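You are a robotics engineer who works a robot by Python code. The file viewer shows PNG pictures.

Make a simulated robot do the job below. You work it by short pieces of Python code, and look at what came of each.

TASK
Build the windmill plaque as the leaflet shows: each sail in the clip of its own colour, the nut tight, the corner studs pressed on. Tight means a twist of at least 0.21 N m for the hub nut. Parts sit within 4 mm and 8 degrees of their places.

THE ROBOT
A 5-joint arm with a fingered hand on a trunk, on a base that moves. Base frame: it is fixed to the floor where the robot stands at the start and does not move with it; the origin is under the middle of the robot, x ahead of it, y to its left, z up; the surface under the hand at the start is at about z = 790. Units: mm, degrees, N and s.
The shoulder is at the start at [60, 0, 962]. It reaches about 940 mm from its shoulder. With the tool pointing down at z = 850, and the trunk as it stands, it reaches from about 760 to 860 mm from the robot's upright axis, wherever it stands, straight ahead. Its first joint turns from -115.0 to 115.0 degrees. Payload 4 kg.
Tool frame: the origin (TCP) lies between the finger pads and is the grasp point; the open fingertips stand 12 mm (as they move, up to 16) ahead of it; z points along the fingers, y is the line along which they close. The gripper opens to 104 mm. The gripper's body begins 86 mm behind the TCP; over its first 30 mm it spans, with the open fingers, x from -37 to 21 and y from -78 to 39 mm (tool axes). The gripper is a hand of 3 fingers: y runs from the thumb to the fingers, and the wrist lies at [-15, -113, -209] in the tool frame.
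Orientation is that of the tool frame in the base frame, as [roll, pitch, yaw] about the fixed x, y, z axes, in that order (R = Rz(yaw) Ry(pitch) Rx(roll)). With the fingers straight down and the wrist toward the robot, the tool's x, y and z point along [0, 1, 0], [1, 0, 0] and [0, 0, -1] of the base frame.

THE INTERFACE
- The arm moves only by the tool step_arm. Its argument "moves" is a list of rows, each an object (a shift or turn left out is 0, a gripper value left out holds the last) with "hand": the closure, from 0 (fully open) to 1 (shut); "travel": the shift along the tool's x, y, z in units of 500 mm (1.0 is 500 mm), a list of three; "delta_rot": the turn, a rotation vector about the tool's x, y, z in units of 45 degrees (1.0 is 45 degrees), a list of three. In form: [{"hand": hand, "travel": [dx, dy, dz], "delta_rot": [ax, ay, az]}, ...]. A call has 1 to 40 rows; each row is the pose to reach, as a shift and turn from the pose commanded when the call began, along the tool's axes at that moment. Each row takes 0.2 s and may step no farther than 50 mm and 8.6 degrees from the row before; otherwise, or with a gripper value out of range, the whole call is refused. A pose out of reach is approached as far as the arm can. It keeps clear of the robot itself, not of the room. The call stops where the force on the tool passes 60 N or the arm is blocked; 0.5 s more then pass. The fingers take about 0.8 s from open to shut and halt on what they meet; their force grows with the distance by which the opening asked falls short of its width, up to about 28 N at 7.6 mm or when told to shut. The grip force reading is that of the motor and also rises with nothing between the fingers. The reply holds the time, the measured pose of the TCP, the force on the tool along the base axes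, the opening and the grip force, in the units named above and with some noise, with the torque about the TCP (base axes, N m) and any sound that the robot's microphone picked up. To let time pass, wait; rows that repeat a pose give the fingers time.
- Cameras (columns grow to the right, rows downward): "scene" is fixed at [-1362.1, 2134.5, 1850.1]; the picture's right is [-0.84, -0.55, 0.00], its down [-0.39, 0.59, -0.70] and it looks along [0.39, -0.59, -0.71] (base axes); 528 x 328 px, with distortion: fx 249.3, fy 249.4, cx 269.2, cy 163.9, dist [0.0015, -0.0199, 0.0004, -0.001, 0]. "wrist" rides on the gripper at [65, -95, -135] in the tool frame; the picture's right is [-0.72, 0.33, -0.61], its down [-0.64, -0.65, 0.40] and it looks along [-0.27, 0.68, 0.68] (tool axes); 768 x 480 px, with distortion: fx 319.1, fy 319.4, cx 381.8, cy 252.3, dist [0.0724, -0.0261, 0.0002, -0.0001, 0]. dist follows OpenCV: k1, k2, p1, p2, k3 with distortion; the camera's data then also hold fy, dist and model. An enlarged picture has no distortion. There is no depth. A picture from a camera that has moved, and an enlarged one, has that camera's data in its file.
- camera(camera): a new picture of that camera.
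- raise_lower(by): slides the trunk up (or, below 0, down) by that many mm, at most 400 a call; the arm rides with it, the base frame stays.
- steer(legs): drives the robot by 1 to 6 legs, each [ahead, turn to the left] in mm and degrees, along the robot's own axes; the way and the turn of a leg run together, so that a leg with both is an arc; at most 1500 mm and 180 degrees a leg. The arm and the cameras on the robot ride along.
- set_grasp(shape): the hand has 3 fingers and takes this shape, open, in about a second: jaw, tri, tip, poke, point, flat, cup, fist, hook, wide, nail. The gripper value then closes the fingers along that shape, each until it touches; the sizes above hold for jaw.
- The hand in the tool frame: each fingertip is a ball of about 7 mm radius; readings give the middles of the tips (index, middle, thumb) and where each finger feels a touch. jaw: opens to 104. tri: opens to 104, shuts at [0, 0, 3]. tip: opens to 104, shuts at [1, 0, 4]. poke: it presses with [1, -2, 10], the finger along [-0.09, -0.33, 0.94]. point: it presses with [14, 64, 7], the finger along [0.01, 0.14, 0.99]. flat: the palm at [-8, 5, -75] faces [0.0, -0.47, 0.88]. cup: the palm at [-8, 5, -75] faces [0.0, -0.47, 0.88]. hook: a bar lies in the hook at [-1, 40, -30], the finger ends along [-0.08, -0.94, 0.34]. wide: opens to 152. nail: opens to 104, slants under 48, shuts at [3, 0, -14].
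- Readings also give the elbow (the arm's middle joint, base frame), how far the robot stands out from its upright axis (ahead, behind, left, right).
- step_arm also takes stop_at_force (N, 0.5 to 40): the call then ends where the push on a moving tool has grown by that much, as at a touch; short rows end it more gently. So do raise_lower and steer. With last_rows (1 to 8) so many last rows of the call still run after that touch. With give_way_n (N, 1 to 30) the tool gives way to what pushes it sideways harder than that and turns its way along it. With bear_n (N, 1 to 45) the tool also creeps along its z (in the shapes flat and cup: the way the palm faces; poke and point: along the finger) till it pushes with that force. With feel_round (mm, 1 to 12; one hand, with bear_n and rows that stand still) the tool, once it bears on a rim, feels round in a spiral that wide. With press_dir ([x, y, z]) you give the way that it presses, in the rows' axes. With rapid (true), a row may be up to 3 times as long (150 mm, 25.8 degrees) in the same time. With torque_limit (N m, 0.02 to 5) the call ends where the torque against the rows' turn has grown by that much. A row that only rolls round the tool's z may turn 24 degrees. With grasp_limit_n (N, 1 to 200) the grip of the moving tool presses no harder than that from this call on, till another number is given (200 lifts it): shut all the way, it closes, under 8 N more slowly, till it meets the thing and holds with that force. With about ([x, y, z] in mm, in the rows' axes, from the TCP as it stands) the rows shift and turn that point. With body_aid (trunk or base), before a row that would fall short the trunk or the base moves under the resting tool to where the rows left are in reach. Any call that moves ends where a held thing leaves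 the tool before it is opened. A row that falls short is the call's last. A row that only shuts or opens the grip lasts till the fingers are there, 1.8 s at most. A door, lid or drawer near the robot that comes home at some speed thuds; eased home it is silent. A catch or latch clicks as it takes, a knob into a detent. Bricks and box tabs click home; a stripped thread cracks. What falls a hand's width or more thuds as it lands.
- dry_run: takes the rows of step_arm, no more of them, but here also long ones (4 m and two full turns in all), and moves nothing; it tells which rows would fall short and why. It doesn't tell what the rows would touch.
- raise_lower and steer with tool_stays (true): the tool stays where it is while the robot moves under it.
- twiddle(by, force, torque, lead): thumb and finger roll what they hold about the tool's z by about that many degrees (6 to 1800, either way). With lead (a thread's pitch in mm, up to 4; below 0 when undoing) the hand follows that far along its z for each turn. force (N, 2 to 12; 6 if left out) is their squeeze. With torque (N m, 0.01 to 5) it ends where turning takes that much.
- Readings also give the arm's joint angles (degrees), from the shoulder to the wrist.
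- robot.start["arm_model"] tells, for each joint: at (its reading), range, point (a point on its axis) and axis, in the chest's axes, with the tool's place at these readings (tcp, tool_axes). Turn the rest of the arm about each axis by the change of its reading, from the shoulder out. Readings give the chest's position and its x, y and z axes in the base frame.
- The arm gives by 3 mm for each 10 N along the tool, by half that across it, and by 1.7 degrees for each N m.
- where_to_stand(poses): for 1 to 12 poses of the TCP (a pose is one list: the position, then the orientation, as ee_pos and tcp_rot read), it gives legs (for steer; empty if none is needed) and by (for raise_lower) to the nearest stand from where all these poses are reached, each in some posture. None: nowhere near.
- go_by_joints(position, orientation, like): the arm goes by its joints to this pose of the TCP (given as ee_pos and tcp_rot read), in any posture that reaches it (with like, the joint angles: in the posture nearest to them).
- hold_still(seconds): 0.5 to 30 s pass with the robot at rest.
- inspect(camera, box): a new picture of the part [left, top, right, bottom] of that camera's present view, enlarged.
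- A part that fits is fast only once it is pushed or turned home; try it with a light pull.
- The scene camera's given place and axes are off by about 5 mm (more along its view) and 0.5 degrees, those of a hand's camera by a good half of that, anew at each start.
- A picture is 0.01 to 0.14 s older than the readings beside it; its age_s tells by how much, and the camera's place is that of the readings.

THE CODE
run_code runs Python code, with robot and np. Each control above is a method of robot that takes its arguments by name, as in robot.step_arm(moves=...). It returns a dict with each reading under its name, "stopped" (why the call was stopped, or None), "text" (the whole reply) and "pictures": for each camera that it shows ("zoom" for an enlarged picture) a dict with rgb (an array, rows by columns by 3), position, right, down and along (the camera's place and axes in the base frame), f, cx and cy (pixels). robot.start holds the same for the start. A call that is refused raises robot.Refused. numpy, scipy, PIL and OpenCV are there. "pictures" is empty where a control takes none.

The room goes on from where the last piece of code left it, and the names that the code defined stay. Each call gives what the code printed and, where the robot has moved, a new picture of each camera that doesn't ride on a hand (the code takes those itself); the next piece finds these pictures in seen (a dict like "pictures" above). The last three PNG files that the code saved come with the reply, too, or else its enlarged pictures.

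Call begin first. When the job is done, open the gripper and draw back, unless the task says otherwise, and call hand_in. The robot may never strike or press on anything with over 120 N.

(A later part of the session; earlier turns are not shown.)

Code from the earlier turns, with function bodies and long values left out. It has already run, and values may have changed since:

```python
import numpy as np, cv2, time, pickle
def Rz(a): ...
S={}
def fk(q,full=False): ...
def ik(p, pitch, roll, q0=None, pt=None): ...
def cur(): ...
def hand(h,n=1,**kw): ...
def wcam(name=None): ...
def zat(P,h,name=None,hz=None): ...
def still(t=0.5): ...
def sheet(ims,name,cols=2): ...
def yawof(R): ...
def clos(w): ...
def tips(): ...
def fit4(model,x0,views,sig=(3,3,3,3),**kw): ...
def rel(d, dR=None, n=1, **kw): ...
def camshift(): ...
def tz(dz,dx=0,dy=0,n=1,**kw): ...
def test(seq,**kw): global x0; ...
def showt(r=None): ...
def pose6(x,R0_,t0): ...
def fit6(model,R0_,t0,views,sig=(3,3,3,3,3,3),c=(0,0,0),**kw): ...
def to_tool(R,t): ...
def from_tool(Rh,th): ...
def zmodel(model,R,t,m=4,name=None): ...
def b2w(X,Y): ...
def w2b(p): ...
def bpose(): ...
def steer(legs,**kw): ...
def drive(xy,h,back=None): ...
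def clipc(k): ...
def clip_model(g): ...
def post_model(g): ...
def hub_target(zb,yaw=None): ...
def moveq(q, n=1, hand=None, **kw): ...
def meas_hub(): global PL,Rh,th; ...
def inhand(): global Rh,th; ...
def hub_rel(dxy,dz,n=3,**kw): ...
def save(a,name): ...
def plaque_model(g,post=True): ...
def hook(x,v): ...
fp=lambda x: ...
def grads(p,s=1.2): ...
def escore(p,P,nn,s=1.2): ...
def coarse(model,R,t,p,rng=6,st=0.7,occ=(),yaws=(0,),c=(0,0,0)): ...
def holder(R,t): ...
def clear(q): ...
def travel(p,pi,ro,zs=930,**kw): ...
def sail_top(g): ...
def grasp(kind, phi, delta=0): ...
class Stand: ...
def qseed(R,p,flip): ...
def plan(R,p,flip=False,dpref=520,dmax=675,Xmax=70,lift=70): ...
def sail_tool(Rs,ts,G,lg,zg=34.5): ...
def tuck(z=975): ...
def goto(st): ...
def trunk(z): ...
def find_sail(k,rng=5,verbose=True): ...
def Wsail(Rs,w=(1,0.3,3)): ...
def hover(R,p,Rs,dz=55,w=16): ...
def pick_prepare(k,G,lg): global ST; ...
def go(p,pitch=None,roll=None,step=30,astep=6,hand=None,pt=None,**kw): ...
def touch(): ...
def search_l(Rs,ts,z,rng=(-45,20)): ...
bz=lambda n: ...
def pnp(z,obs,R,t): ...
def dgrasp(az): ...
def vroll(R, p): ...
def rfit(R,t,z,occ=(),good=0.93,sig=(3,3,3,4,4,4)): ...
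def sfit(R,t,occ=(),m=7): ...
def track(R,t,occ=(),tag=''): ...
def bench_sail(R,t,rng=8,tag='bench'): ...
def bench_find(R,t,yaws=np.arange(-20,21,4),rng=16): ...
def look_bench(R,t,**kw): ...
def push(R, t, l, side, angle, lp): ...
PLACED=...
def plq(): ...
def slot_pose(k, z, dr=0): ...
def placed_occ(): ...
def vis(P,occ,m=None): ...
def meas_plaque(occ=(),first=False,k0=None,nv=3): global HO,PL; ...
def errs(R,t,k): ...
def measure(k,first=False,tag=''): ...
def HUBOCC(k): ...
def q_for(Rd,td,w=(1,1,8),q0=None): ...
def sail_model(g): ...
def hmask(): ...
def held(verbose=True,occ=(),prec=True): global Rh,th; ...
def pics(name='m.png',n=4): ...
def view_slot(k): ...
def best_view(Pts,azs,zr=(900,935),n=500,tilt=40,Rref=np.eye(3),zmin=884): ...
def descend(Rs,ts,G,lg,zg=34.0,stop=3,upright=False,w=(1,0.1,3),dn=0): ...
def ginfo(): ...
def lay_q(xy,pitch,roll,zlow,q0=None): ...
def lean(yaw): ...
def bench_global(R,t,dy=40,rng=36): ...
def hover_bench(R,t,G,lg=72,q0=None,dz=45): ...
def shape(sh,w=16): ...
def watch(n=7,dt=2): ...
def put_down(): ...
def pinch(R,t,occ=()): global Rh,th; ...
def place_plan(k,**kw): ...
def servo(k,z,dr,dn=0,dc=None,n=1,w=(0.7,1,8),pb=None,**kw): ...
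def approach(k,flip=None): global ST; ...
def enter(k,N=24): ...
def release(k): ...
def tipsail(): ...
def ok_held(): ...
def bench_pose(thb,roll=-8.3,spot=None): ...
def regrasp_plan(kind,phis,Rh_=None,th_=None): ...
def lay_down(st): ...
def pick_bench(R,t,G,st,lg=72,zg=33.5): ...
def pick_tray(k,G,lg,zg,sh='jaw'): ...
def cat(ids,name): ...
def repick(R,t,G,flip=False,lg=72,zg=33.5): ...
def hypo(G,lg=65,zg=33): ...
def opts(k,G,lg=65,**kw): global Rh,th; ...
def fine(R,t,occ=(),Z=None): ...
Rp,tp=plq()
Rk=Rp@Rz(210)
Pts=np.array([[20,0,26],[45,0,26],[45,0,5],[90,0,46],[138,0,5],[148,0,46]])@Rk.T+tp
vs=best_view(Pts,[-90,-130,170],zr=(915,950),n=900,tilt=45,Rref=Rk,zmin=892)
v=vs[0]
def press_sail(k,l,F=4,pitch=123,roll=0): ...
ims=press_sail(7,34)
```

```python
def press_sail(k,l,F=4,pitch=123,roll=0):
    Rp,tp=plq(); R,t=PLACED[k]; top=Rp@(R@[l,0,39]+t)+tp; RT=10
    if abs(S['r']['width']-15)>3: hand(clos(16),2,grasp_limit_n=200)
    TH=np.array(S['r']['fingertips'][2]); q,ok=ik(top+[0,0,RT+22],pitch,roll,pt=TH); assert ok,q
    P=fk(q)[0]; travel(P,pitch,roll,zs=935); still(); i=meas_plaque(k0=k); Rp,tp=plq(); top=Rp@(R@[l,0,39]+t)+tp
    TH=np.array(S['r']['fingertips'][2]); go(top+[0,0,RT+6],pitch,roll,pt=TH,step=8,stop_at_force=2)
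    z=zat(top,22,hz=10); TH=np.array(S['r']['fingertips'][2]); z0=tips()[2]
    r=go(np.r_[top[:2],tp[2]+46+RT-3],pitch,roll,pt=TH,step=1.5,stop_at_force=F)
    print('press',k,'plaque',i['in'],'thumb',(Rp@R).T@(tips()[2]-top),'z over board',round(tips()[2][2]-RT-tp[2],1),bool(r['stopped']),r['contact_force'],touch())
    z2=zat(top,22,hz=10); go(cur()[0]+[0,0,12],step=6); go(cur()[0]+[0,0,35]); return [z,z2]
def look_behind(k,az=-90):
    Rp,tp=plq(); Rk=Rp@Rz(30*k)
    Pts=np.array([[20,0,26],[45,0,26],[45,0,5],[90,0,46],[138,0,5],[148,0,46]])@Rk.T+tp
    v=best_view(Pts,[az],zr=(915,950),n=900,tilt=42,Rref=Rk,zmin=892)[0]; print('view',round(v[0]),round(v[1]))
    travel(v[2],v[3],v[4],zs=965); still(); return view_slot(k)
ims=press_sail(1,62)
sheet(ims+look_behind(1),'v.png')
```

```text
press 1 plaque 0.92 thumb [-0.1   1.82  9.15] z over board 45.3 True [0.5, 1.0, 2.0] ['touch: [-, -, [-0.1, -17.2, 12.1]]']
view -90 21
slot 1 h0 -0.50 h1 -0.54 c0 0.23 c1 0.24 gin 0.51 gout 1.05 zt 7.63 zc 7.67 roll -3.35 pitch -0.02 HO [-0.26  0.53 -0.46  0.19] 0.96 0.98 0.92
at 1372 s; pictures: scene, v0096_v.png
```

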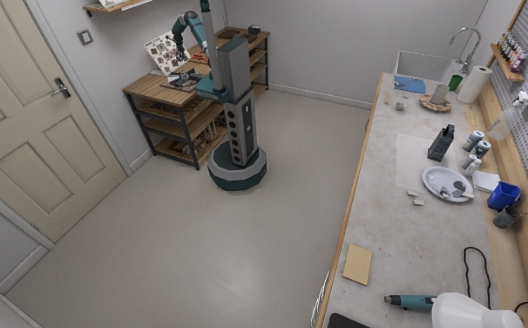

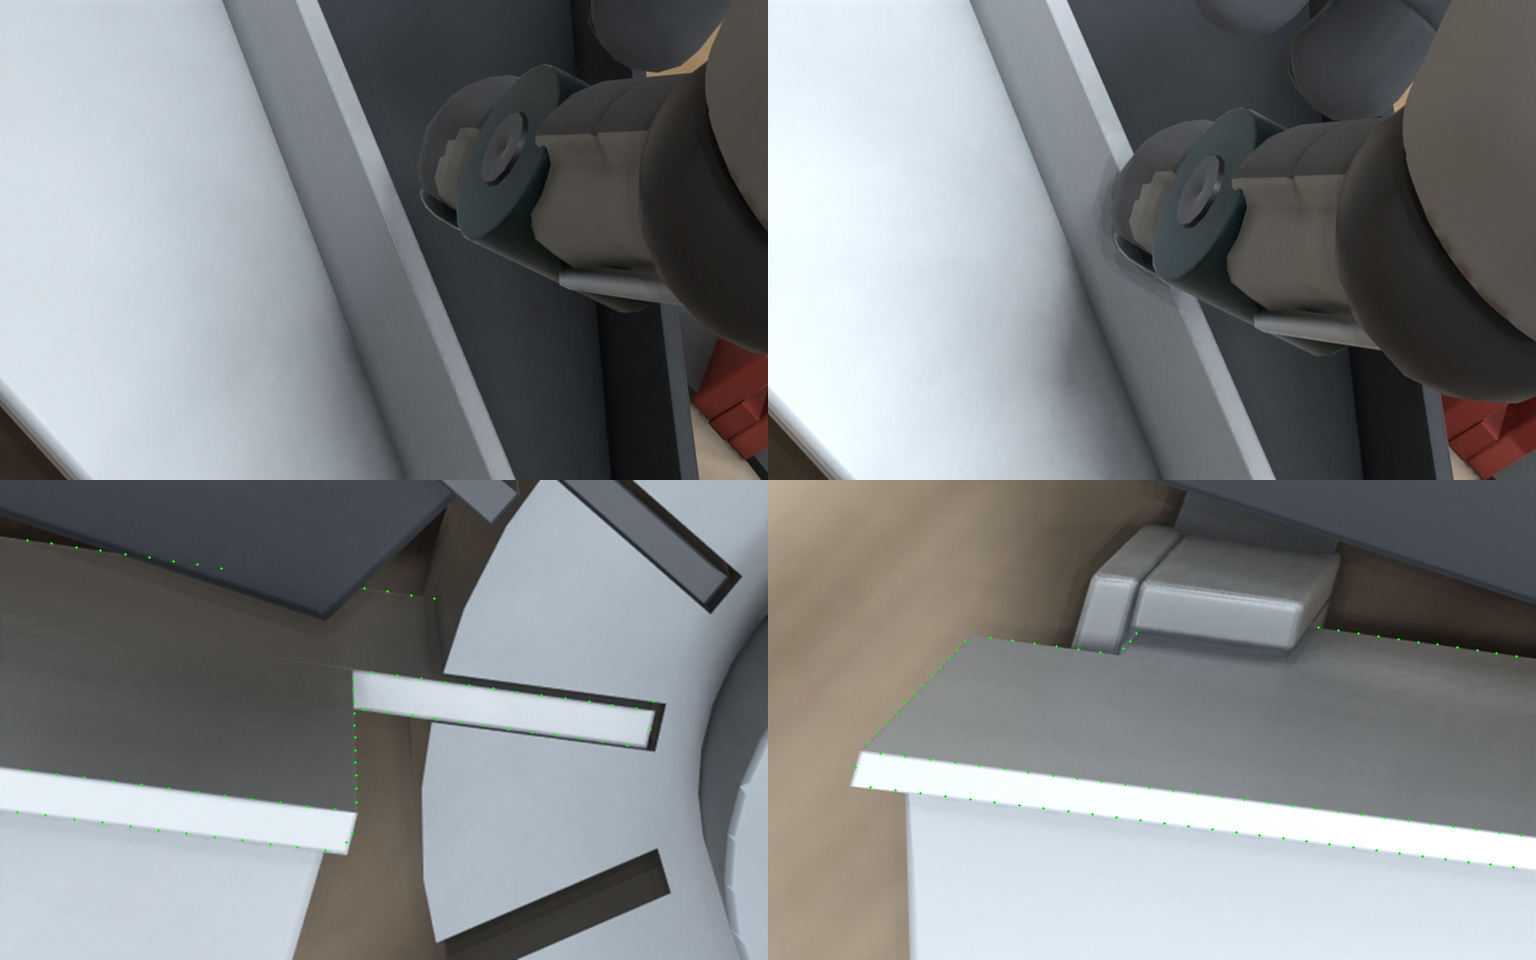

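```python
im=pick_tray('N2',grasp('T',25,15),66,31.8); ok_held()
OP=regrasp_plan('F',[0]); o=OP[0]; print(o)
R,t,im1=lay_down(o[3])
im2=repick(R,t,grasp('F',0))
print([(s,round(s.psi),s.d,s.q.round()) if s else None for s in place_plan(10)])
sheet([im,im1,im2],'p.png')
```

```text
Stand(b=[ 19. 642.] h=0.0 z=1110) -48.26236147946122 [48.26 58.79 74.06 15.9  51.89]
base [-90.2  629.2    8.85] bench frame [ 22.65 635.23]
err [ 0.01 -0.18  0.  ]
N2 [483.17 226.14 796.92] [-2.3  -0.07 11.28] 0.98 0.028 205
down: tips [[71.9, -13.9, 27.7], [56.1, -12.4, 20.2], [65.7, 17.2, 35.2]] [ 0.03 -0.33  0.  ] False [0.2, -1.0, 0.3] []
down moved [-0.23  0.89 -0.84] rpy [-2.62 -0.34 11.49] in 0.99 tips [[72.2, -14.8, 28.4], [56.3, -13.2, 21.0], [66.1, 16.2, 36.1]] w 17.2 0.0
pinched moved [-0.24 -1.52  0.26] rpy [ 2.6  -0.45 11.42] in 0.99 tips [[70.6, -7.5, 32.7], [55.5, -7.0, 25.3], [65.9, 7.3, 34.6]] w 8.7 10.1
['touch: [[6.0, 3.1, 3.4], [-11.5, 6.6, 3.5], [1.2, -0.4, 0.0]]']
   tips(nom) in sail [[71.3, -6.2, 31.6], [56.2, -4.6, 25.0], [65.4, 7.3, 33.6]] theta-psi 52.3 ['touch: [[6.0, 3.1, 3.4], [-11.5, 6.6, 3.5], [1.2, -0.4, 0.0]]']
None
held: shift [-0.18  0.83 -0.42] turn [ 4.56 -0.21 -0.89] rpy [ 7.2  -0.63 10.54] in 0.97 w 8.7 9.7 F [-0.1, -0.8, 0.6]
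   tips(nom) in sail [[71.6, -5.9, 32.5], [56.5, -5.2, 25.8], [65.6, 7.5, 33.4]] theta-psi 55.5 ['touch: [[6.5, 3.3, 2.4], [-11.2, 4.1, 3.3], [-0.1, -1.2, 2.1]]']
(np.float64(3.174219859793616), -138, 0, Stand(b=[ 17. 636.] h=0.0 z=1110), Stand(b=[ 18. 895.] h=0.0 z=1110), True, False)
held: shift [ 0.02  0.43 -0.37] turn [ 1.33  1.2  -3.26] rpy [8.39 0.87 7.36] in 0.89 w 7.6 10.0 F [0.1, 0.1, 0.2]
   tips(nom) in sail [[71.7, -5.7, 33.2], [56.6, -5.9, 26.2], [64.8, 7.4, 33.6]] theta-psi 52.0 ['touch: [[5.5, 4.0, 2.8], [-10.5, 3.7, 3.4], [-0.1, -0.9, 2.4]]']
lay [  15.17   58.96   79.08   84.56 -140.54] (np.float64(810.0242396925536), np.float64(193.55780226113689))
held: shift [ 0.18 -0.05 -1.45] turn [2.81 0.87 1.37] rpy [  -2.4     1.1  -129.82] in 0.98 w 7.6 10.0 F [-0.8, -0.1, 0.1]
bench [428.62 611.67 790.34] [530.16 526.1 ] [  -9.25   -0.88 -127.48] 0.91
Stand(b=[ 18. 922.] h=0.0 z=1110) -49.35345974242534 [49.35 47.88 94.02 10.33 -1.9 ]
base [-144.    906.8    12.16] bench frame [ 18.86 917.97]
hover err [0.   0.04 0.  ]
bench [426.27 610.86 790.82] [527.71 525.72] [  -8.17   -0.04 -127.86] 0.98
down: tips [[63.7, 13.0, 31.9], [82.4, 15.0, 32.2], [73.1, -16.6, 32.9]] [-0.   -0.83 -0.  ] False [-0.1, 0.5, 0.1] []
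down moved [-0.06  0.07 -1.71] rpy [  -8.31    0.39 -127.6 ] in 0.98 tips [[63.7, 12.9, 33.7], [82.4, 14.8, 34.0], [73.0, -16.7, 34.6]] w 14.2 0.1
pinched moved [-0.06 -0.76  0.61] rpy [  -8.55   -0.41 -128.29] in 0.96 tips [[63.3, 6.8, 33.1], [82.9, 7.0, 33.5], [73.2, -6.8, 34.0]] w 0.1 10.1
['touch: [[9.0, 2.4, 3.5], [-8.7, 3.1, 7.1], [0.1, -1.5, 2.8]]']
held: shift [ 0.14 -0.52  0.27] turn [-1.92  0.11  0.05] rpy [ -10.37   -0.29 -128.25] in 0.96 w 0.1 10.2 F [0.4, 0.4, 0.1]
   tips(nom) in sail [[64.6, 7.8, 34.0], [81.9, 7.8, 34.3], [73.2, -5.7, 35.1]] theta-psi -89.5 ['touch: [[9.1, 1.9, 4.5], [-9.2, 1.5, 3.4], [-0.3, -1.2, 3.2]]']
held: shift [ 0.09 -0.01  0.12] turn [-0.14  0.08  0.18] rpy [ -10.41   -0.19 -127.99] in 0.95 w 0.1 9.7 F [-0.8, -1.5, 0.1]
[(Stand(b=[-17. 334.] h=0.0 z=1110), 28, np.int64(520), array([-28.,  45.,  96.,  -1.,  -3.])), None]
at 1445 s; pictures: scene, v0097_p.png
```

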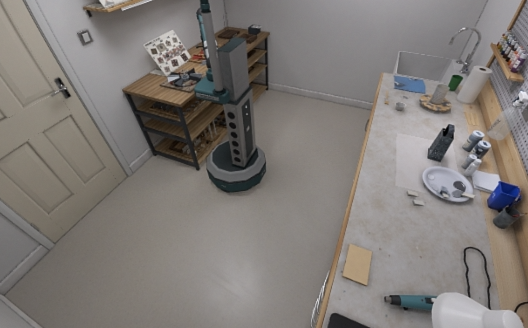

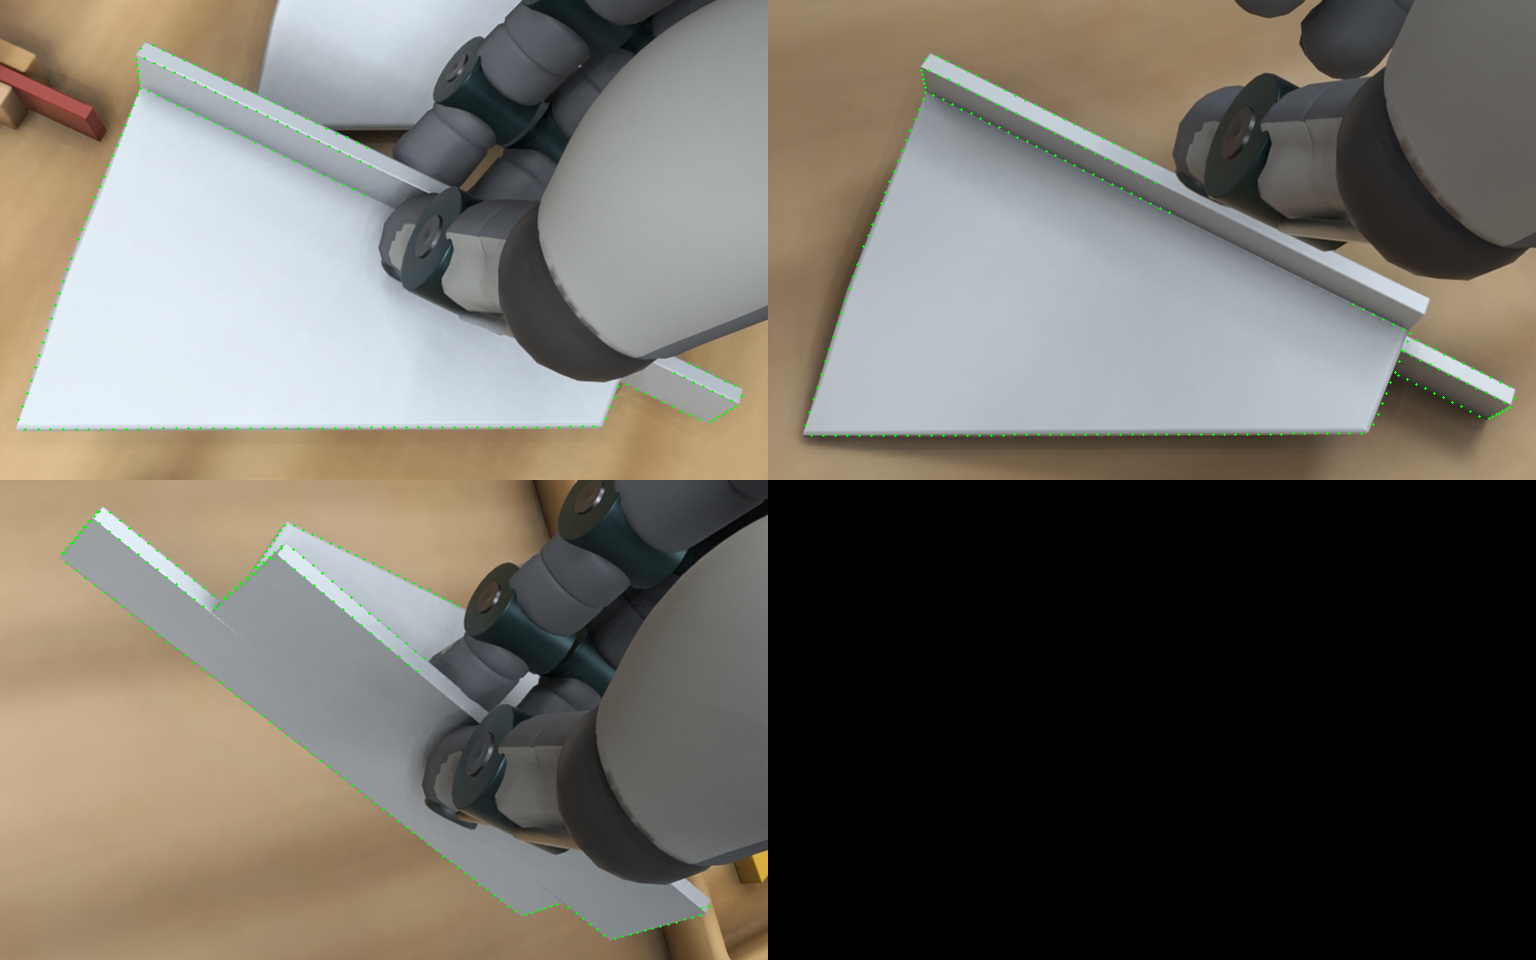

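```python
approach(10,0); pics(); ginfo()
```

```text
Stand(b=[-17. 334.] h=0.0 z=1110) 28.0 [-27.96  45.39  95.6   -0.52  -3.01]
base [-78.5 340.2   9.6] bench frame [-17.02 348.72]
held: shift [-0.63  0.3   0.24] turn [0.38 1.03 1.78] rpy [ -10.02    1.09 -129.1 ] in 0.95 w 0.1 9.7 F [0.0, 1.0, 0.1]
held: shift [-0.14  0.01 -0.33] turn [-1.75  1.35 -1.21] rpy [ -1.34   1.36 -50.79] in 0.95 w 0.1 9.9 F [0.4, 0.3, -0.5]
 h0 2.29 h1 1.88 c0 0.69 c1 0.39 gin 3.67 gout -1.73 zt 76.65 zc 73.99 roll -1.34 pitch 1.36 | HO [0.23 0.45 0.16] in 0.94/0.90 F [0.4, 0.3, -0.5]
ik err [0.23 1.96 0.02]
   tips(nom) in sail [[64.8, 7.1, 34.1], [82.1, 6.9, 35.3], [73.1, -6.6, 35.3]] theta-psi -85.9 ['touch: [[9.1, 2.2, 3.9], [-7.4, 1.9, 4.8], [-0.6, -0.7, 4.3]]']
 h0 -0.01 h1 -0.17 c0 -0.02 c1 -0.11 gin 1.90 gout -0.10 zt 40.58 zc 39.33 roll 0.37 pitch 0.64 | HO [0.37 0.44 0.19] in 0.95/0.90 F [0.3, -0.2, 0.0]
 h0 -1.50 h1 -1.69 c0 -1.70 c1 -1.81 gin 3.31 gout -1.55 zt 28.60 zc 27.46 roll -0.16 pitch 0.58 | HO [0.32 0.36 0.2 ] in 0.98/0.88 F [0.4, -0.6, 0.4]
   tips(nom) in sail [[64.7, 6.9, 34.3], [82.0, 6.8, 35.4], [73.1, -6.7, 35.4]] theta-psi -86.1 ['touch: [[8.4, 2.1, 3.8], [-8.1, 1.3, 3.9], [-0.7, -0.8, 3.8]]']
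at 1465 s; pictures: scene, v0098_m.png
```

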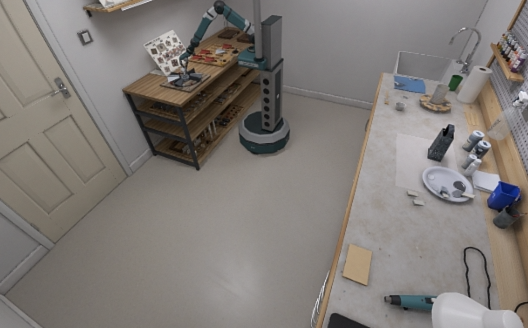

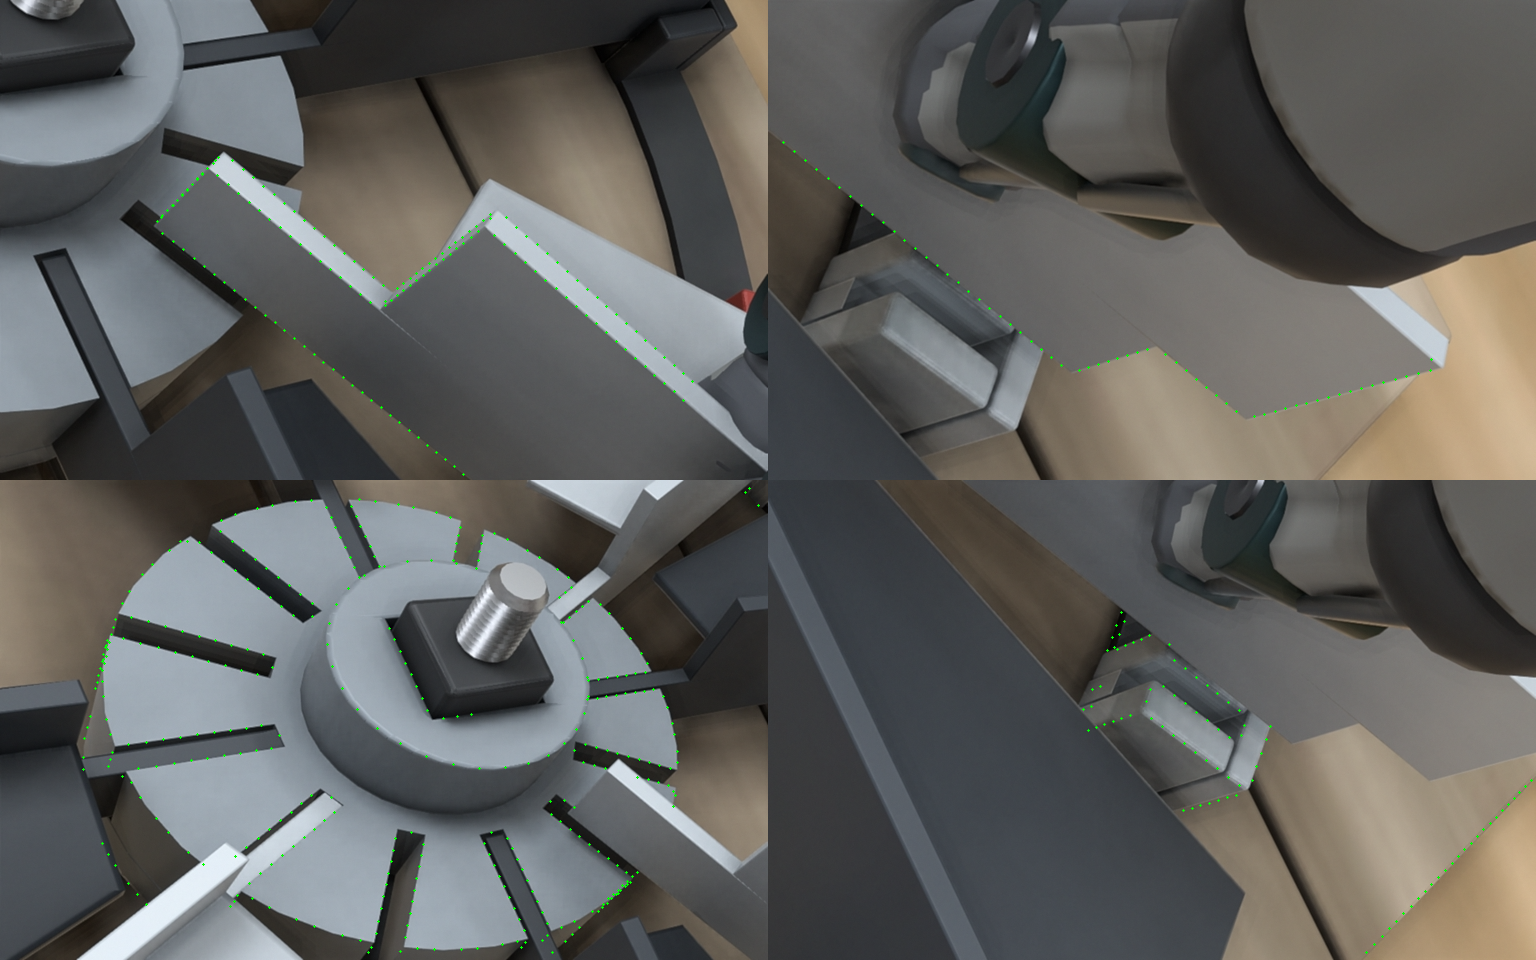

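```python
ok=enter(10); print(ok); pics(n=2); ginfo()
if ok: release(10)
```

```text
air h0 0.86 h1 0.69 c0 0.76 c1 0.67 gin 2.49 gout -0.75 zt 26.20 zc 24.98 roll 0.22 pitch 0.62 | HO [0.34 0.34 0.21] in 0.98/0.90 F [0.1, -0.4, -1.0]
hub h0 0.43 h1 0.27 c0 0.59 c1 0.52 gin 2.17 gout -0.45 zt 21.78 zc 20.41 roll 0.31 pitch 0.70 | HO [0.42 0.37 0.23] in 0.99/0.90 F [-0.2, 0.1, -0.8]
over h0 0.38 h1 0.25 c0 0.77 c1 0.72 gin 0.94 gout 0.79 zt 20.85 zc 19.26 roll 0.22 pitch 0.81 | HO [0.51 0.43 0.22] in 0.99/0.91 F [0.5, 0.2, 0.4]
   (force stop)
clip h0 0.30 h1 -0.12 c0 -0.93 c1 -1.22 gin 2.10 gout -0.30 zt 14.46 zc 17.34 roll -0.10 pitch -1.47 | HO [0.55 0.48 0.23] in 0.97/0.91 F [-0.4, -0.4, 1.0]
over h0 -0.06 h1 -0.27 c0 -0.31 c1 -0.43 gin -0.15 gout 1.89 zt 18.70 zc 19.87 roll -0.04 pitch -0.60 | HO [0.36 0.36 0.21] in 0.97/0.88 F [0.2, 0.1, -0.4]
clip h0 -0.35 h1 -0.39 c0 0.55 c1 0.57 gin 0.62 gout 1.11 zt 12.91 zc 14.04 roll 0.08 pitch -0.57 | HO [0.55 0.46 0.22] in 0.96/0.92 F [0.6, -0.3, 0.3]
seat h0 -0.08 h1 -0.16 c0 0.56 c1 0.55 gin 1.45 gout 0.31 zt 7.34 zc 6.85 roll -0.43 pitch 0.25 | HO [0.5  0.47 0.21] in 0.97/0.91 F [-0.6, 0.7, 0.1]
True
   tips(nom) in sail [[64.4, 7.3, 34.1], [81.7, 7.1, 35.2], [72.8, -6.4, 35.1]] theta-psi -86.4 ['touch: [[9.6, 3.3, 4.5], [-8.3, 1.6, 4.2], [0.2, -0.7, 2.8]]']
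placed 10 h0 -0.61 h1 -0.60 c0 0.22 c1 0.27 gin 1.37 gout 0.44 zt 7.71 zc 7.08 roll -3.36 pitch 0.32 HO [ 0.24  0.38 -0.46  0.15] 0.99 1.0 0.92
at 1477 s; pictures: scene, v0099_m.png, v0100_r.png
```

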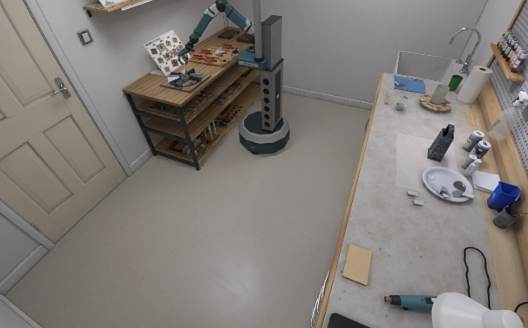

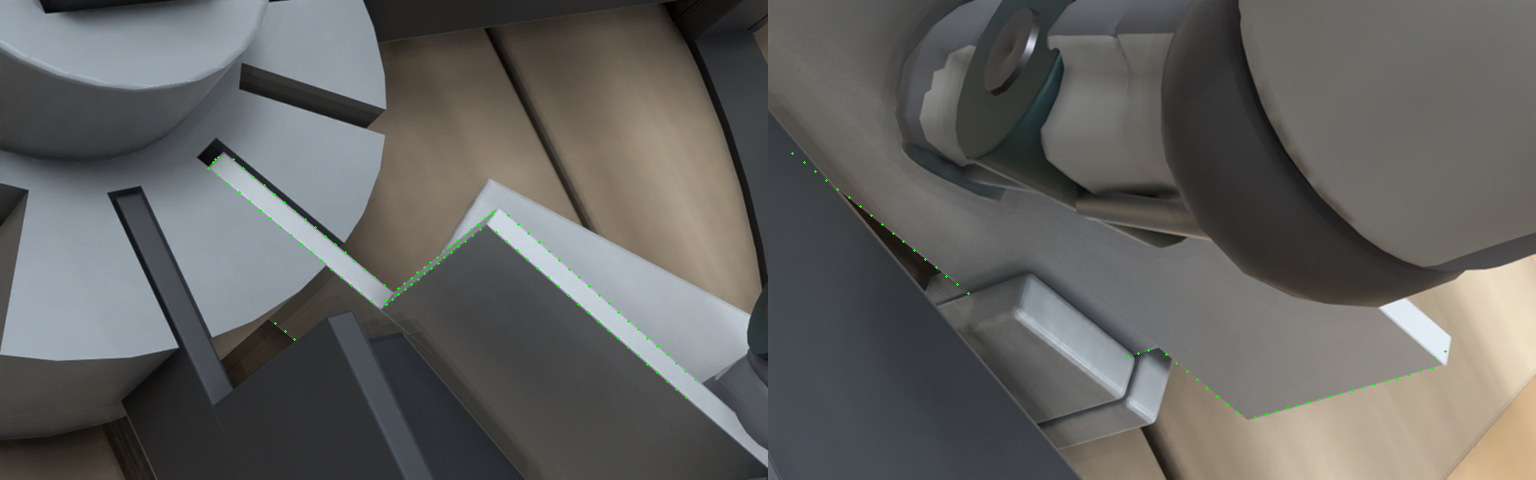

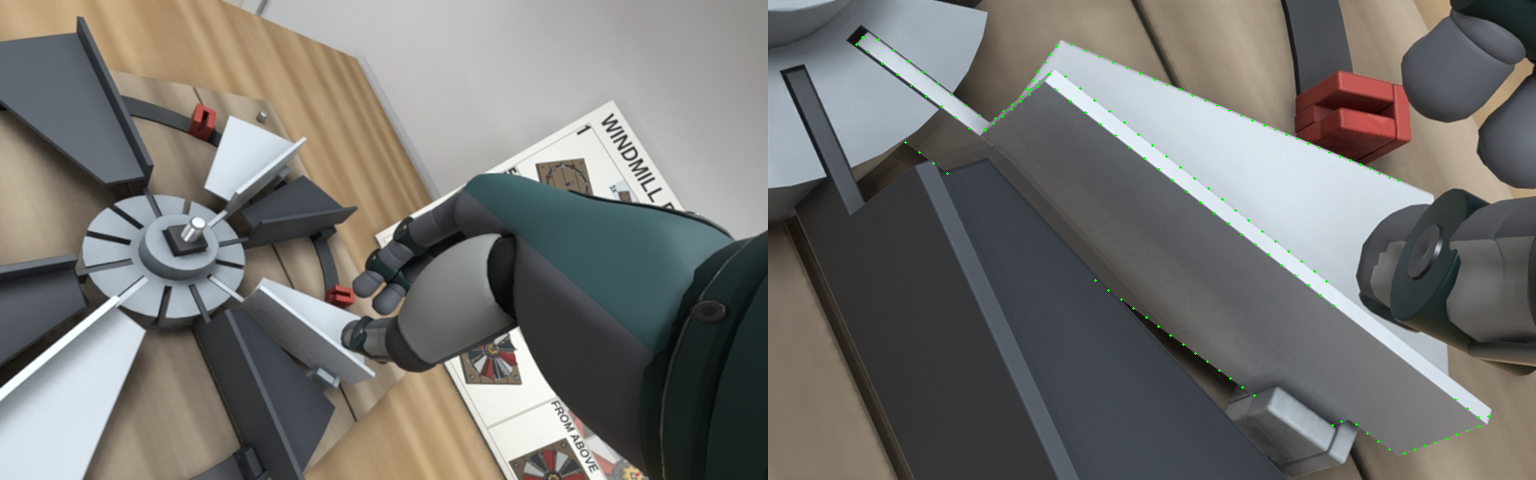

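```python
im=pick_tray('N3',grasp('T',25,15),66,31.8); ok_held()
OP=regrasp_plan('T',[0]); o=OP[0]; print(o)
R,t,im1=lay_down(o[3])
im2=repick(R,t,grasp('T',0))
print([(s,round(s.psi),s.d,s.q.round()) if s else None for s in place_plan(4)])
sheet([im,im1,im2],'p.png')
```

```text
Stand(b=[ 18. 574.] h=0.0 z=1110) -48.26236147946122 [48.26 59.56 72.45 16.74 51.89]
base [-83.4  563.3    8.55] bench frame [ 17.67 569.17]
err [ 0.02 -0.25  0.  ]
N3 [495.49 156.99 796.8 ] [-2.29 -0.06 11.34] 0.99 0.028 212
down: tips [[72.3, -15.1, 27.8], [55.9, -11.7, 22.5], [65.0, 14.7, 36.7]] [ 0.02 -0.31  0.  ] False [-0.1, 0.3, 3.2] ['touch: [-, [-15.0, 11.7, 10.9], -]']
down moved [ 0.05 -0.38  1.17] rpy [-2.51  0.08 11.37] in 0.98 tips [[72.2, -14.8, 26.6], [55.8, -11.3, 21.2], [64.9, 15.0, 35.6]] w 15.8 0.0
pinched moved [ 0.13  0.15 -0.44] rpy [-0.62 -0.42 11.51] in 0.99 tips [[70.7, -6.1, 30.0], [55.6, -8.0, 23.8], [64.8, 6.8, 33.6]] w 7.3 10.0
['touch: [[4.5, 1.9, 4.5], [-11.5, 4.5, 3.9], [0.5, -0.6, -0.4]]']
   tips(nom) in sail [[70.6, -7.1, 29.9], [55.5, -5.2, 23.3], [64.7, 6.2, 32.6]] theta-psi 49.0 ['touch: [[4.5, 1.9, 4.5], [-11.5, 4.5, 3.9], [0.5, -0.6, -0.4]]']
None
held: shift [ 0.27  1.07 -0.1 ] turn [ 1.91 -1.08  0.44] rpy [ 1.3  -1.55 11.87] in 0.97 w 6.5 9.8 F [0.0, 0.0, -1.2]
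   tips(nom) in sail [[70.5, -7.9, 30.2], [55.2, -6.1, 23.8], [64.7, 5.5, 32.5]] theta-psi 52.8 ['touch: [[6.1, 0.3, 3.9], [-11.9, 3.8, 4.9], [-1.3, -3.2, 2.5]]']
(np.float64(3.1220222754763145), 54, 0, Stand(b=[-166.  460.] h=0.0 z=1110), Stand(b=[-71. 824.] h=0.0 z=1110), False, False)
base [-243.9  424.4    9.5] bench frame [-164.89  460.88]
held: shift [ 0.    0.32 -0.94] turn [1.88 0.82 0.75] rpy [ 3.13 -0.56 13.88] in 0.96 w 5.3 10.1 F [-0.1, 0.6, 0.8]
   tips(nom) in sail [[70.2, -7.9, 31.5], [55.1, -6.1, 24.8], [64.6, 5.7, 33.3]] theta-psi 54.3 ['touch: [[4.8, 0.9, 3.7], [-10.4, 2.6, 4.2], [-1.0, -3.1, 3.2]]']
lay [  2.47  46.23 105.49  -9.42  43.03] (np.float64(807.4045288251704), np.float64(222.9567952348161))
held: shift [-0.2  -0.06  0.42] turn [-0.21  0.07 -0.12] rpy [-5.4  -0.04 65.19] in 0.95 w 5.5 9.1 F [-0.8, 0.4, 0.8]
bench [385.65 482.78 791.04] [465.05 406.85] [-8.4  -0.36 67.6 ] 0.97
Stand(b=[-96. 790.] h=0.0 z=1110) -32.240267434694886 [ 32.23  47.54 103.5  -16.44   0.5 ]
base [-234.2   758.1    10.92] bench frame [-96.25 787.59]
hover err [ 0.  -0.1  0. ]
bench [386.17 483.19 791.05] [465.63 407.17] [-8.73 -0.37 67.67] 0.94
down: tips [[79.4, -13.1, 34.4], [62.3, -12.9, 34.2], [72.1, 17.1, 34.9]] [ 0.   -0.08  0.  ] False [0.9, -0.2, 0.0] []
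down moved [ 0.44  0.98 -0.14] rpy [-9.21  0.07 67.32] in 0.94 tips [[78.9, -14.1, 34.6], [61.8, -14.0, 34.2], [71.5, 16.0, 35.2]] w 14.6 0.0
pinched moved [0.18 2.78 1.16] rpy [-5.89 -0.54 64.72] in 0.9 tips [[80.5, -7.8, 33.1], [63.5, -7.6, 33.1], [71.3, 4.6, 34.4]] w 0.1 10.3
['touch: [[8.6, 1.9, 2.9], [-8.1, 1.0, 3.3], [0.1, -0.6, 3.1]]']
held: shift [ 0.38 -0.17 -0.16] turn [-0.25 -1.48  0.3 ] rpy [-6.16 -1.91 65.24] in 0.89 w 0.1 9.7 F [0.6, -0.4, 0.0]
   tips(nom) in sail [[79.9, -8.2, 33.9], [62.7, -9.0, 34.5], [70.8, 4.9, 35.1]] theta-psi 88.9 ['touch: [[8.8, 1.9, 2.6], [-7.9, 0.8, 4.4], [-0.2, -1.3, 2.9]]']
held: shift [-0.37 -1.02 -1.44] turn [ 1.18  0.61 -0.33] rpy [-5.06 -1.41 64.78] in 0.96 w 0.1 10.2 F [-0.4, 0.3, -0.2]
[(Stand(b=[-80. 434.] h=0.0 z=1110), 34, np.int64(520), array([-34.,  45.,  96.,  -2.,   1.])), None]
at 1550 s; pictures: scene, v0101_p.png
```

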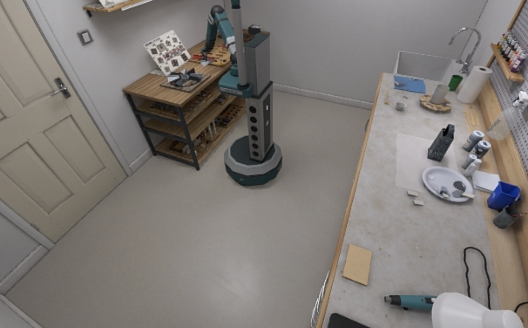

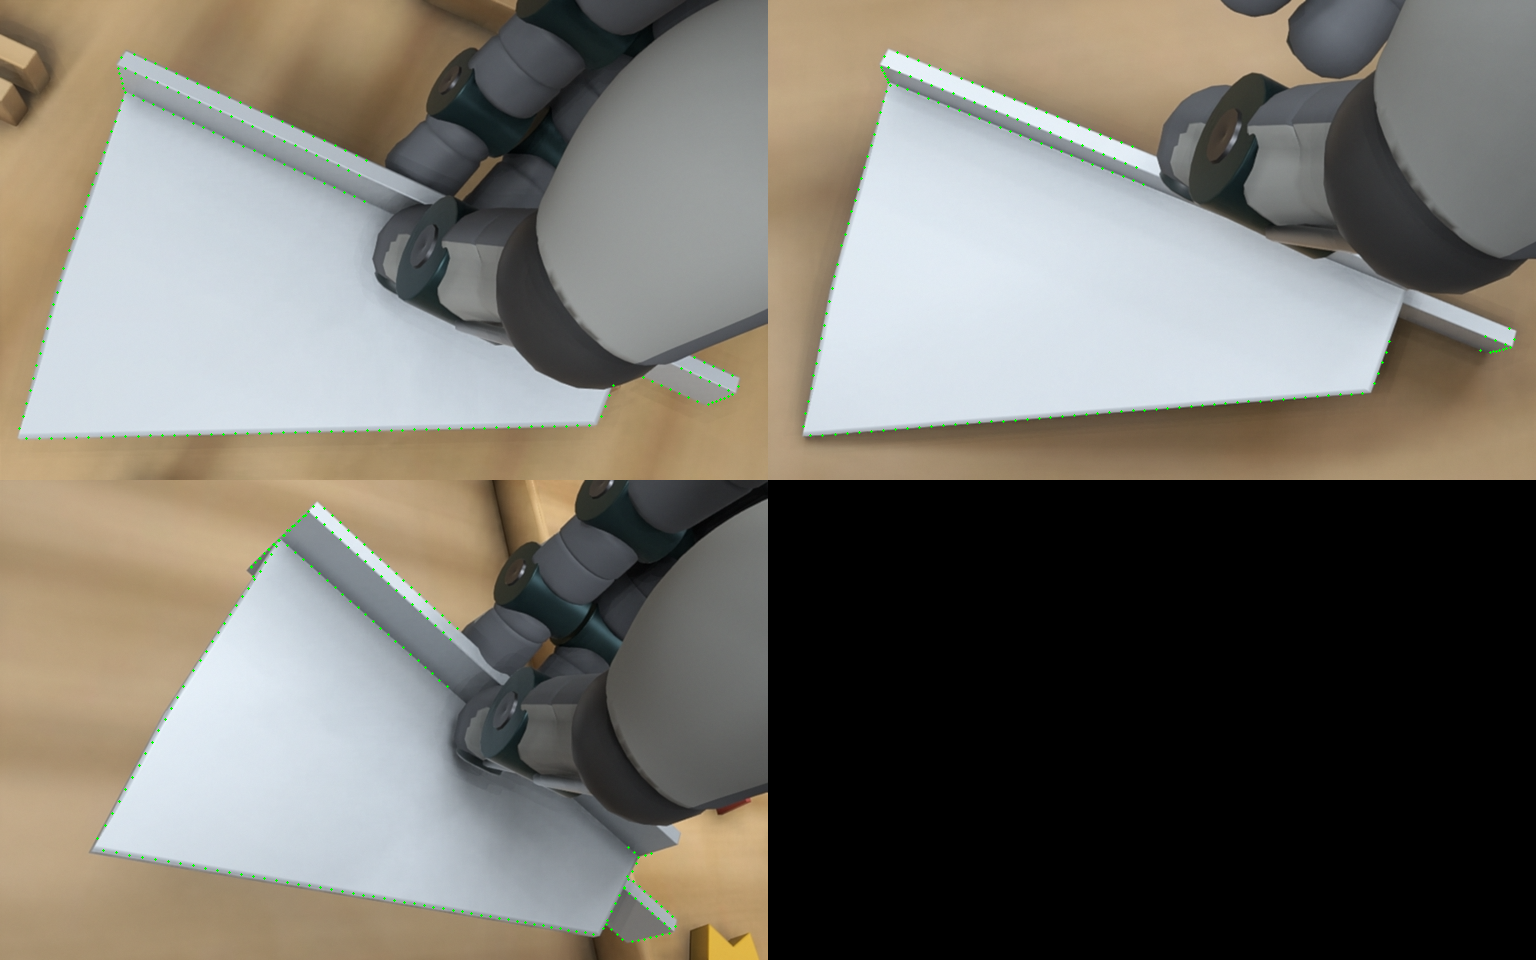

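```python
ginfo(); approach(4,0); pics(); ginfo()
```

```text
tips(nom) in sail [[80.2, -6.8, 35.7], [62.9, -7.7, 36.1], [71.0, 6.3, 36.5]] theta-psi 87.9 ['touch: [[9.1, 1.7, 3.3], [-8.3, 2.1, 3.9], [0.5, -1.6, 2.8]]']
Stand(b=[-80. 434.] h=0.0 z=1110) 33.9 [-33.96  45.37  95.6   -1.81   0.73]
base [-155.9   413.4    10.84] bench frame [-80.23 434.47]
held: shift [-0.06 -0.29 -0.1 ] turn [ 0.17 -0.23  0.36] rpy [-4.8  -1.69 65.03] in 0.92 w 0.1 9.6 F [0.1, -0.2, -0.9]
held: shift [-0.46 -0.05  0.22] turn [-0.65  1.24 -0.72] rpy [ -0.6   -0.84 129.85] in 0.87 w 0.1 10.1 F [0.1, -0.7, -0.4]
 h0 2.98 h1 2.77 c0 1.49 c1 1.33 gin 5.18 gout -3.58 zt 84.13 zc 85.78 roll -0.60 pitch -0.84 | HO [0.39 0.25 0.09] in 0.89/0.85 F [0.1, -0.7, -0.4]
ik err [-0.19  1.36 -0.02]
   tips(nom) in sail [[80.5, -6.5, 35.8], [63.2, -7.5, 35.9], [71.2, 6.5, 36.5]] theta-psi 86.3 ['touch: [[9.1, 3.4, 2.4], [-8.2, 2.3, 3.2], [0.0, -0.8, 2.9]]']
 h0 0.03 h1 0.02 c0 -0.25 c1 -0.23 gin 2.64 gout -1.09 zt 42.87 zc 42.75 roll -0.57 pitch 0.06 | HO [0.37 0.27 0.11] in 0.85/0.83 F [0.0, -1.1, -0.7]
 h0 -0.23 h1 -0.28 c0 -0.79 c1 -0.81 gin 2.87 gout -1.26 zt 27.25 zc 27.11 roll -0.01 pitch 0.07 | HO [0.43 0.24 0.11] in 0.85/0.85 F [-0.5, 0.9, -0.4]
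   tips(nom) in sail [[80.6, -6.3, 35.9], [63.3, -7.4, 36.0], [71.3, 6.7, 36.7]] theta-psi 86.0 ['touch: [[8.8, 3.6, 2.5], [-8.5, 1.9, 4.7], [0.2, -1.1, 3.0]]']
at 1569 s; pictures: scene, v0102_m.png
```

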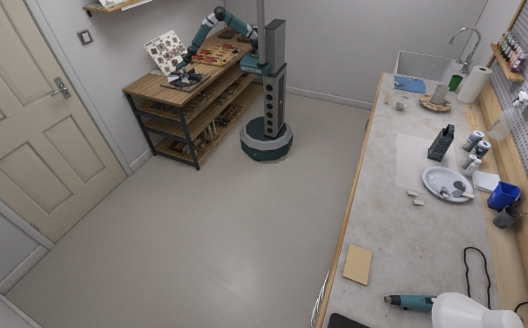

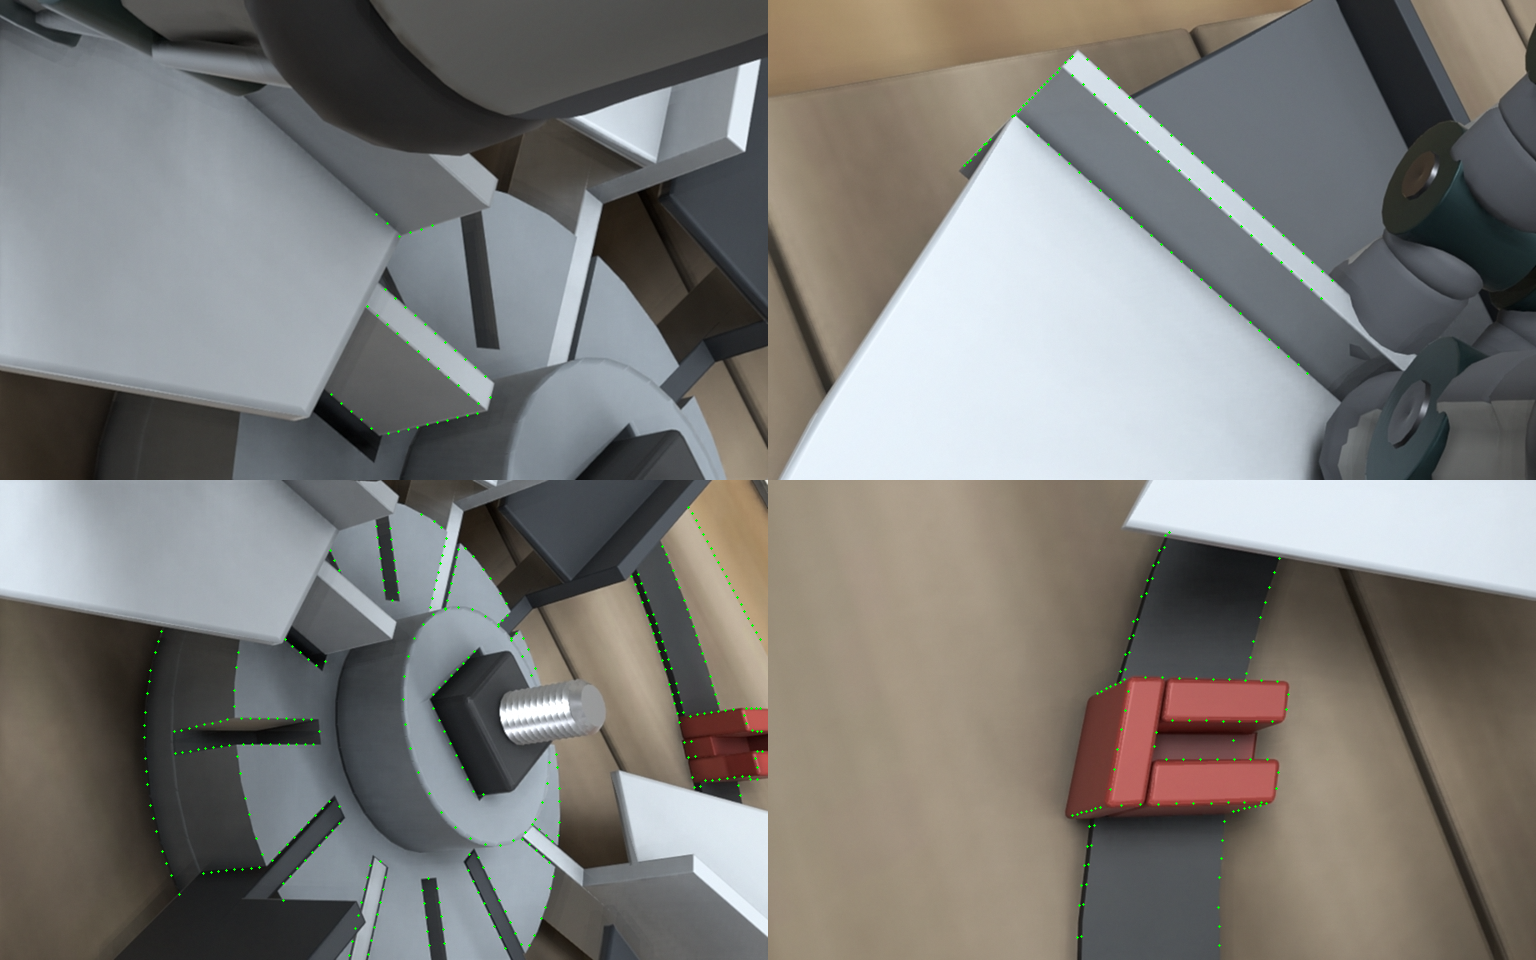

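```python
ok=enter(4); print(ok); pics(n=2); ginfo()
if ok: release(4)
```

```text
hub h0 -0.15 h1 0.28 c0 2.02 c1 2.40 gin 2.81 gout -1.11 zt 19.98 zc 20.98 roll 0.49 pitch -0.51 | HO [0.47 0.2  0.11] in 0.87/0.84 F [0.6, 0.2, -0.5]
over h0 -0.08 h1 -0.02 c0 0.01 c1 0.10 gin 1.67 gout 0.12 zt 18.18 zc 20.49 roll 0.11 pitch -1.18 | HO [0.57 0.14 0.13] in 0.87/0.83 F [-0.1, -0.7, -0.7]
over h0 -0.13 h1 -0.01 c0 0.34 c1 0.48 gin 0.94 gout 0.81 zt 18.47 zc 21.62 roll -0.16 pitch -1.61 | HO [0.51 0.19 0.13] in 0.89/0.83 F [0.2, -0.1, 0.3]
clip h0 -0.15 h1 -0.03 c0 0.19 c1 0.30 gin 0.00 gout 1.80 zt 10.76 zc 13.63 roll -0.63 pitch -1.47 | HO [0.49 0.09 0.07] in 0.90/0.83 F [0.0, -0.1, 0.1]
seat h0 0.08 h1 0.05 c0 -0.38 c1 -0.38 gin -0.30 gout 2.07 zt 7.89 zc 8.14 roll 0.49 pitch -0.13 | HO [0.53 0.1  0.11] in 0.91/0.86 F [0.2, 0.0, 0.4]
True
   tips(nom) in sail [[80.5, -6.5, 35.8], [63.2, -7.2, 35.8], [71.4, 6.7, 36.6]] theta-psi 86.7 ['touch: [[9.7, 3.5, 2.7], [-9.2, 1.9, 4.6], [0.1, -1.1, 2.7]]']
placed 4 h0 -0.68 h1 -0.62 c0 -0.55 c1 -0.48 gin -0.31 gout 1.98 zt 7.78 zc 8.42 roll -3.74 pitch -0.33 HO [ 0.38  0.13 -0.46  0.08] 0.93 1.0 0.86
at 1579 s; pictures: scene, v0103_m.png, v0104_r.png
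```

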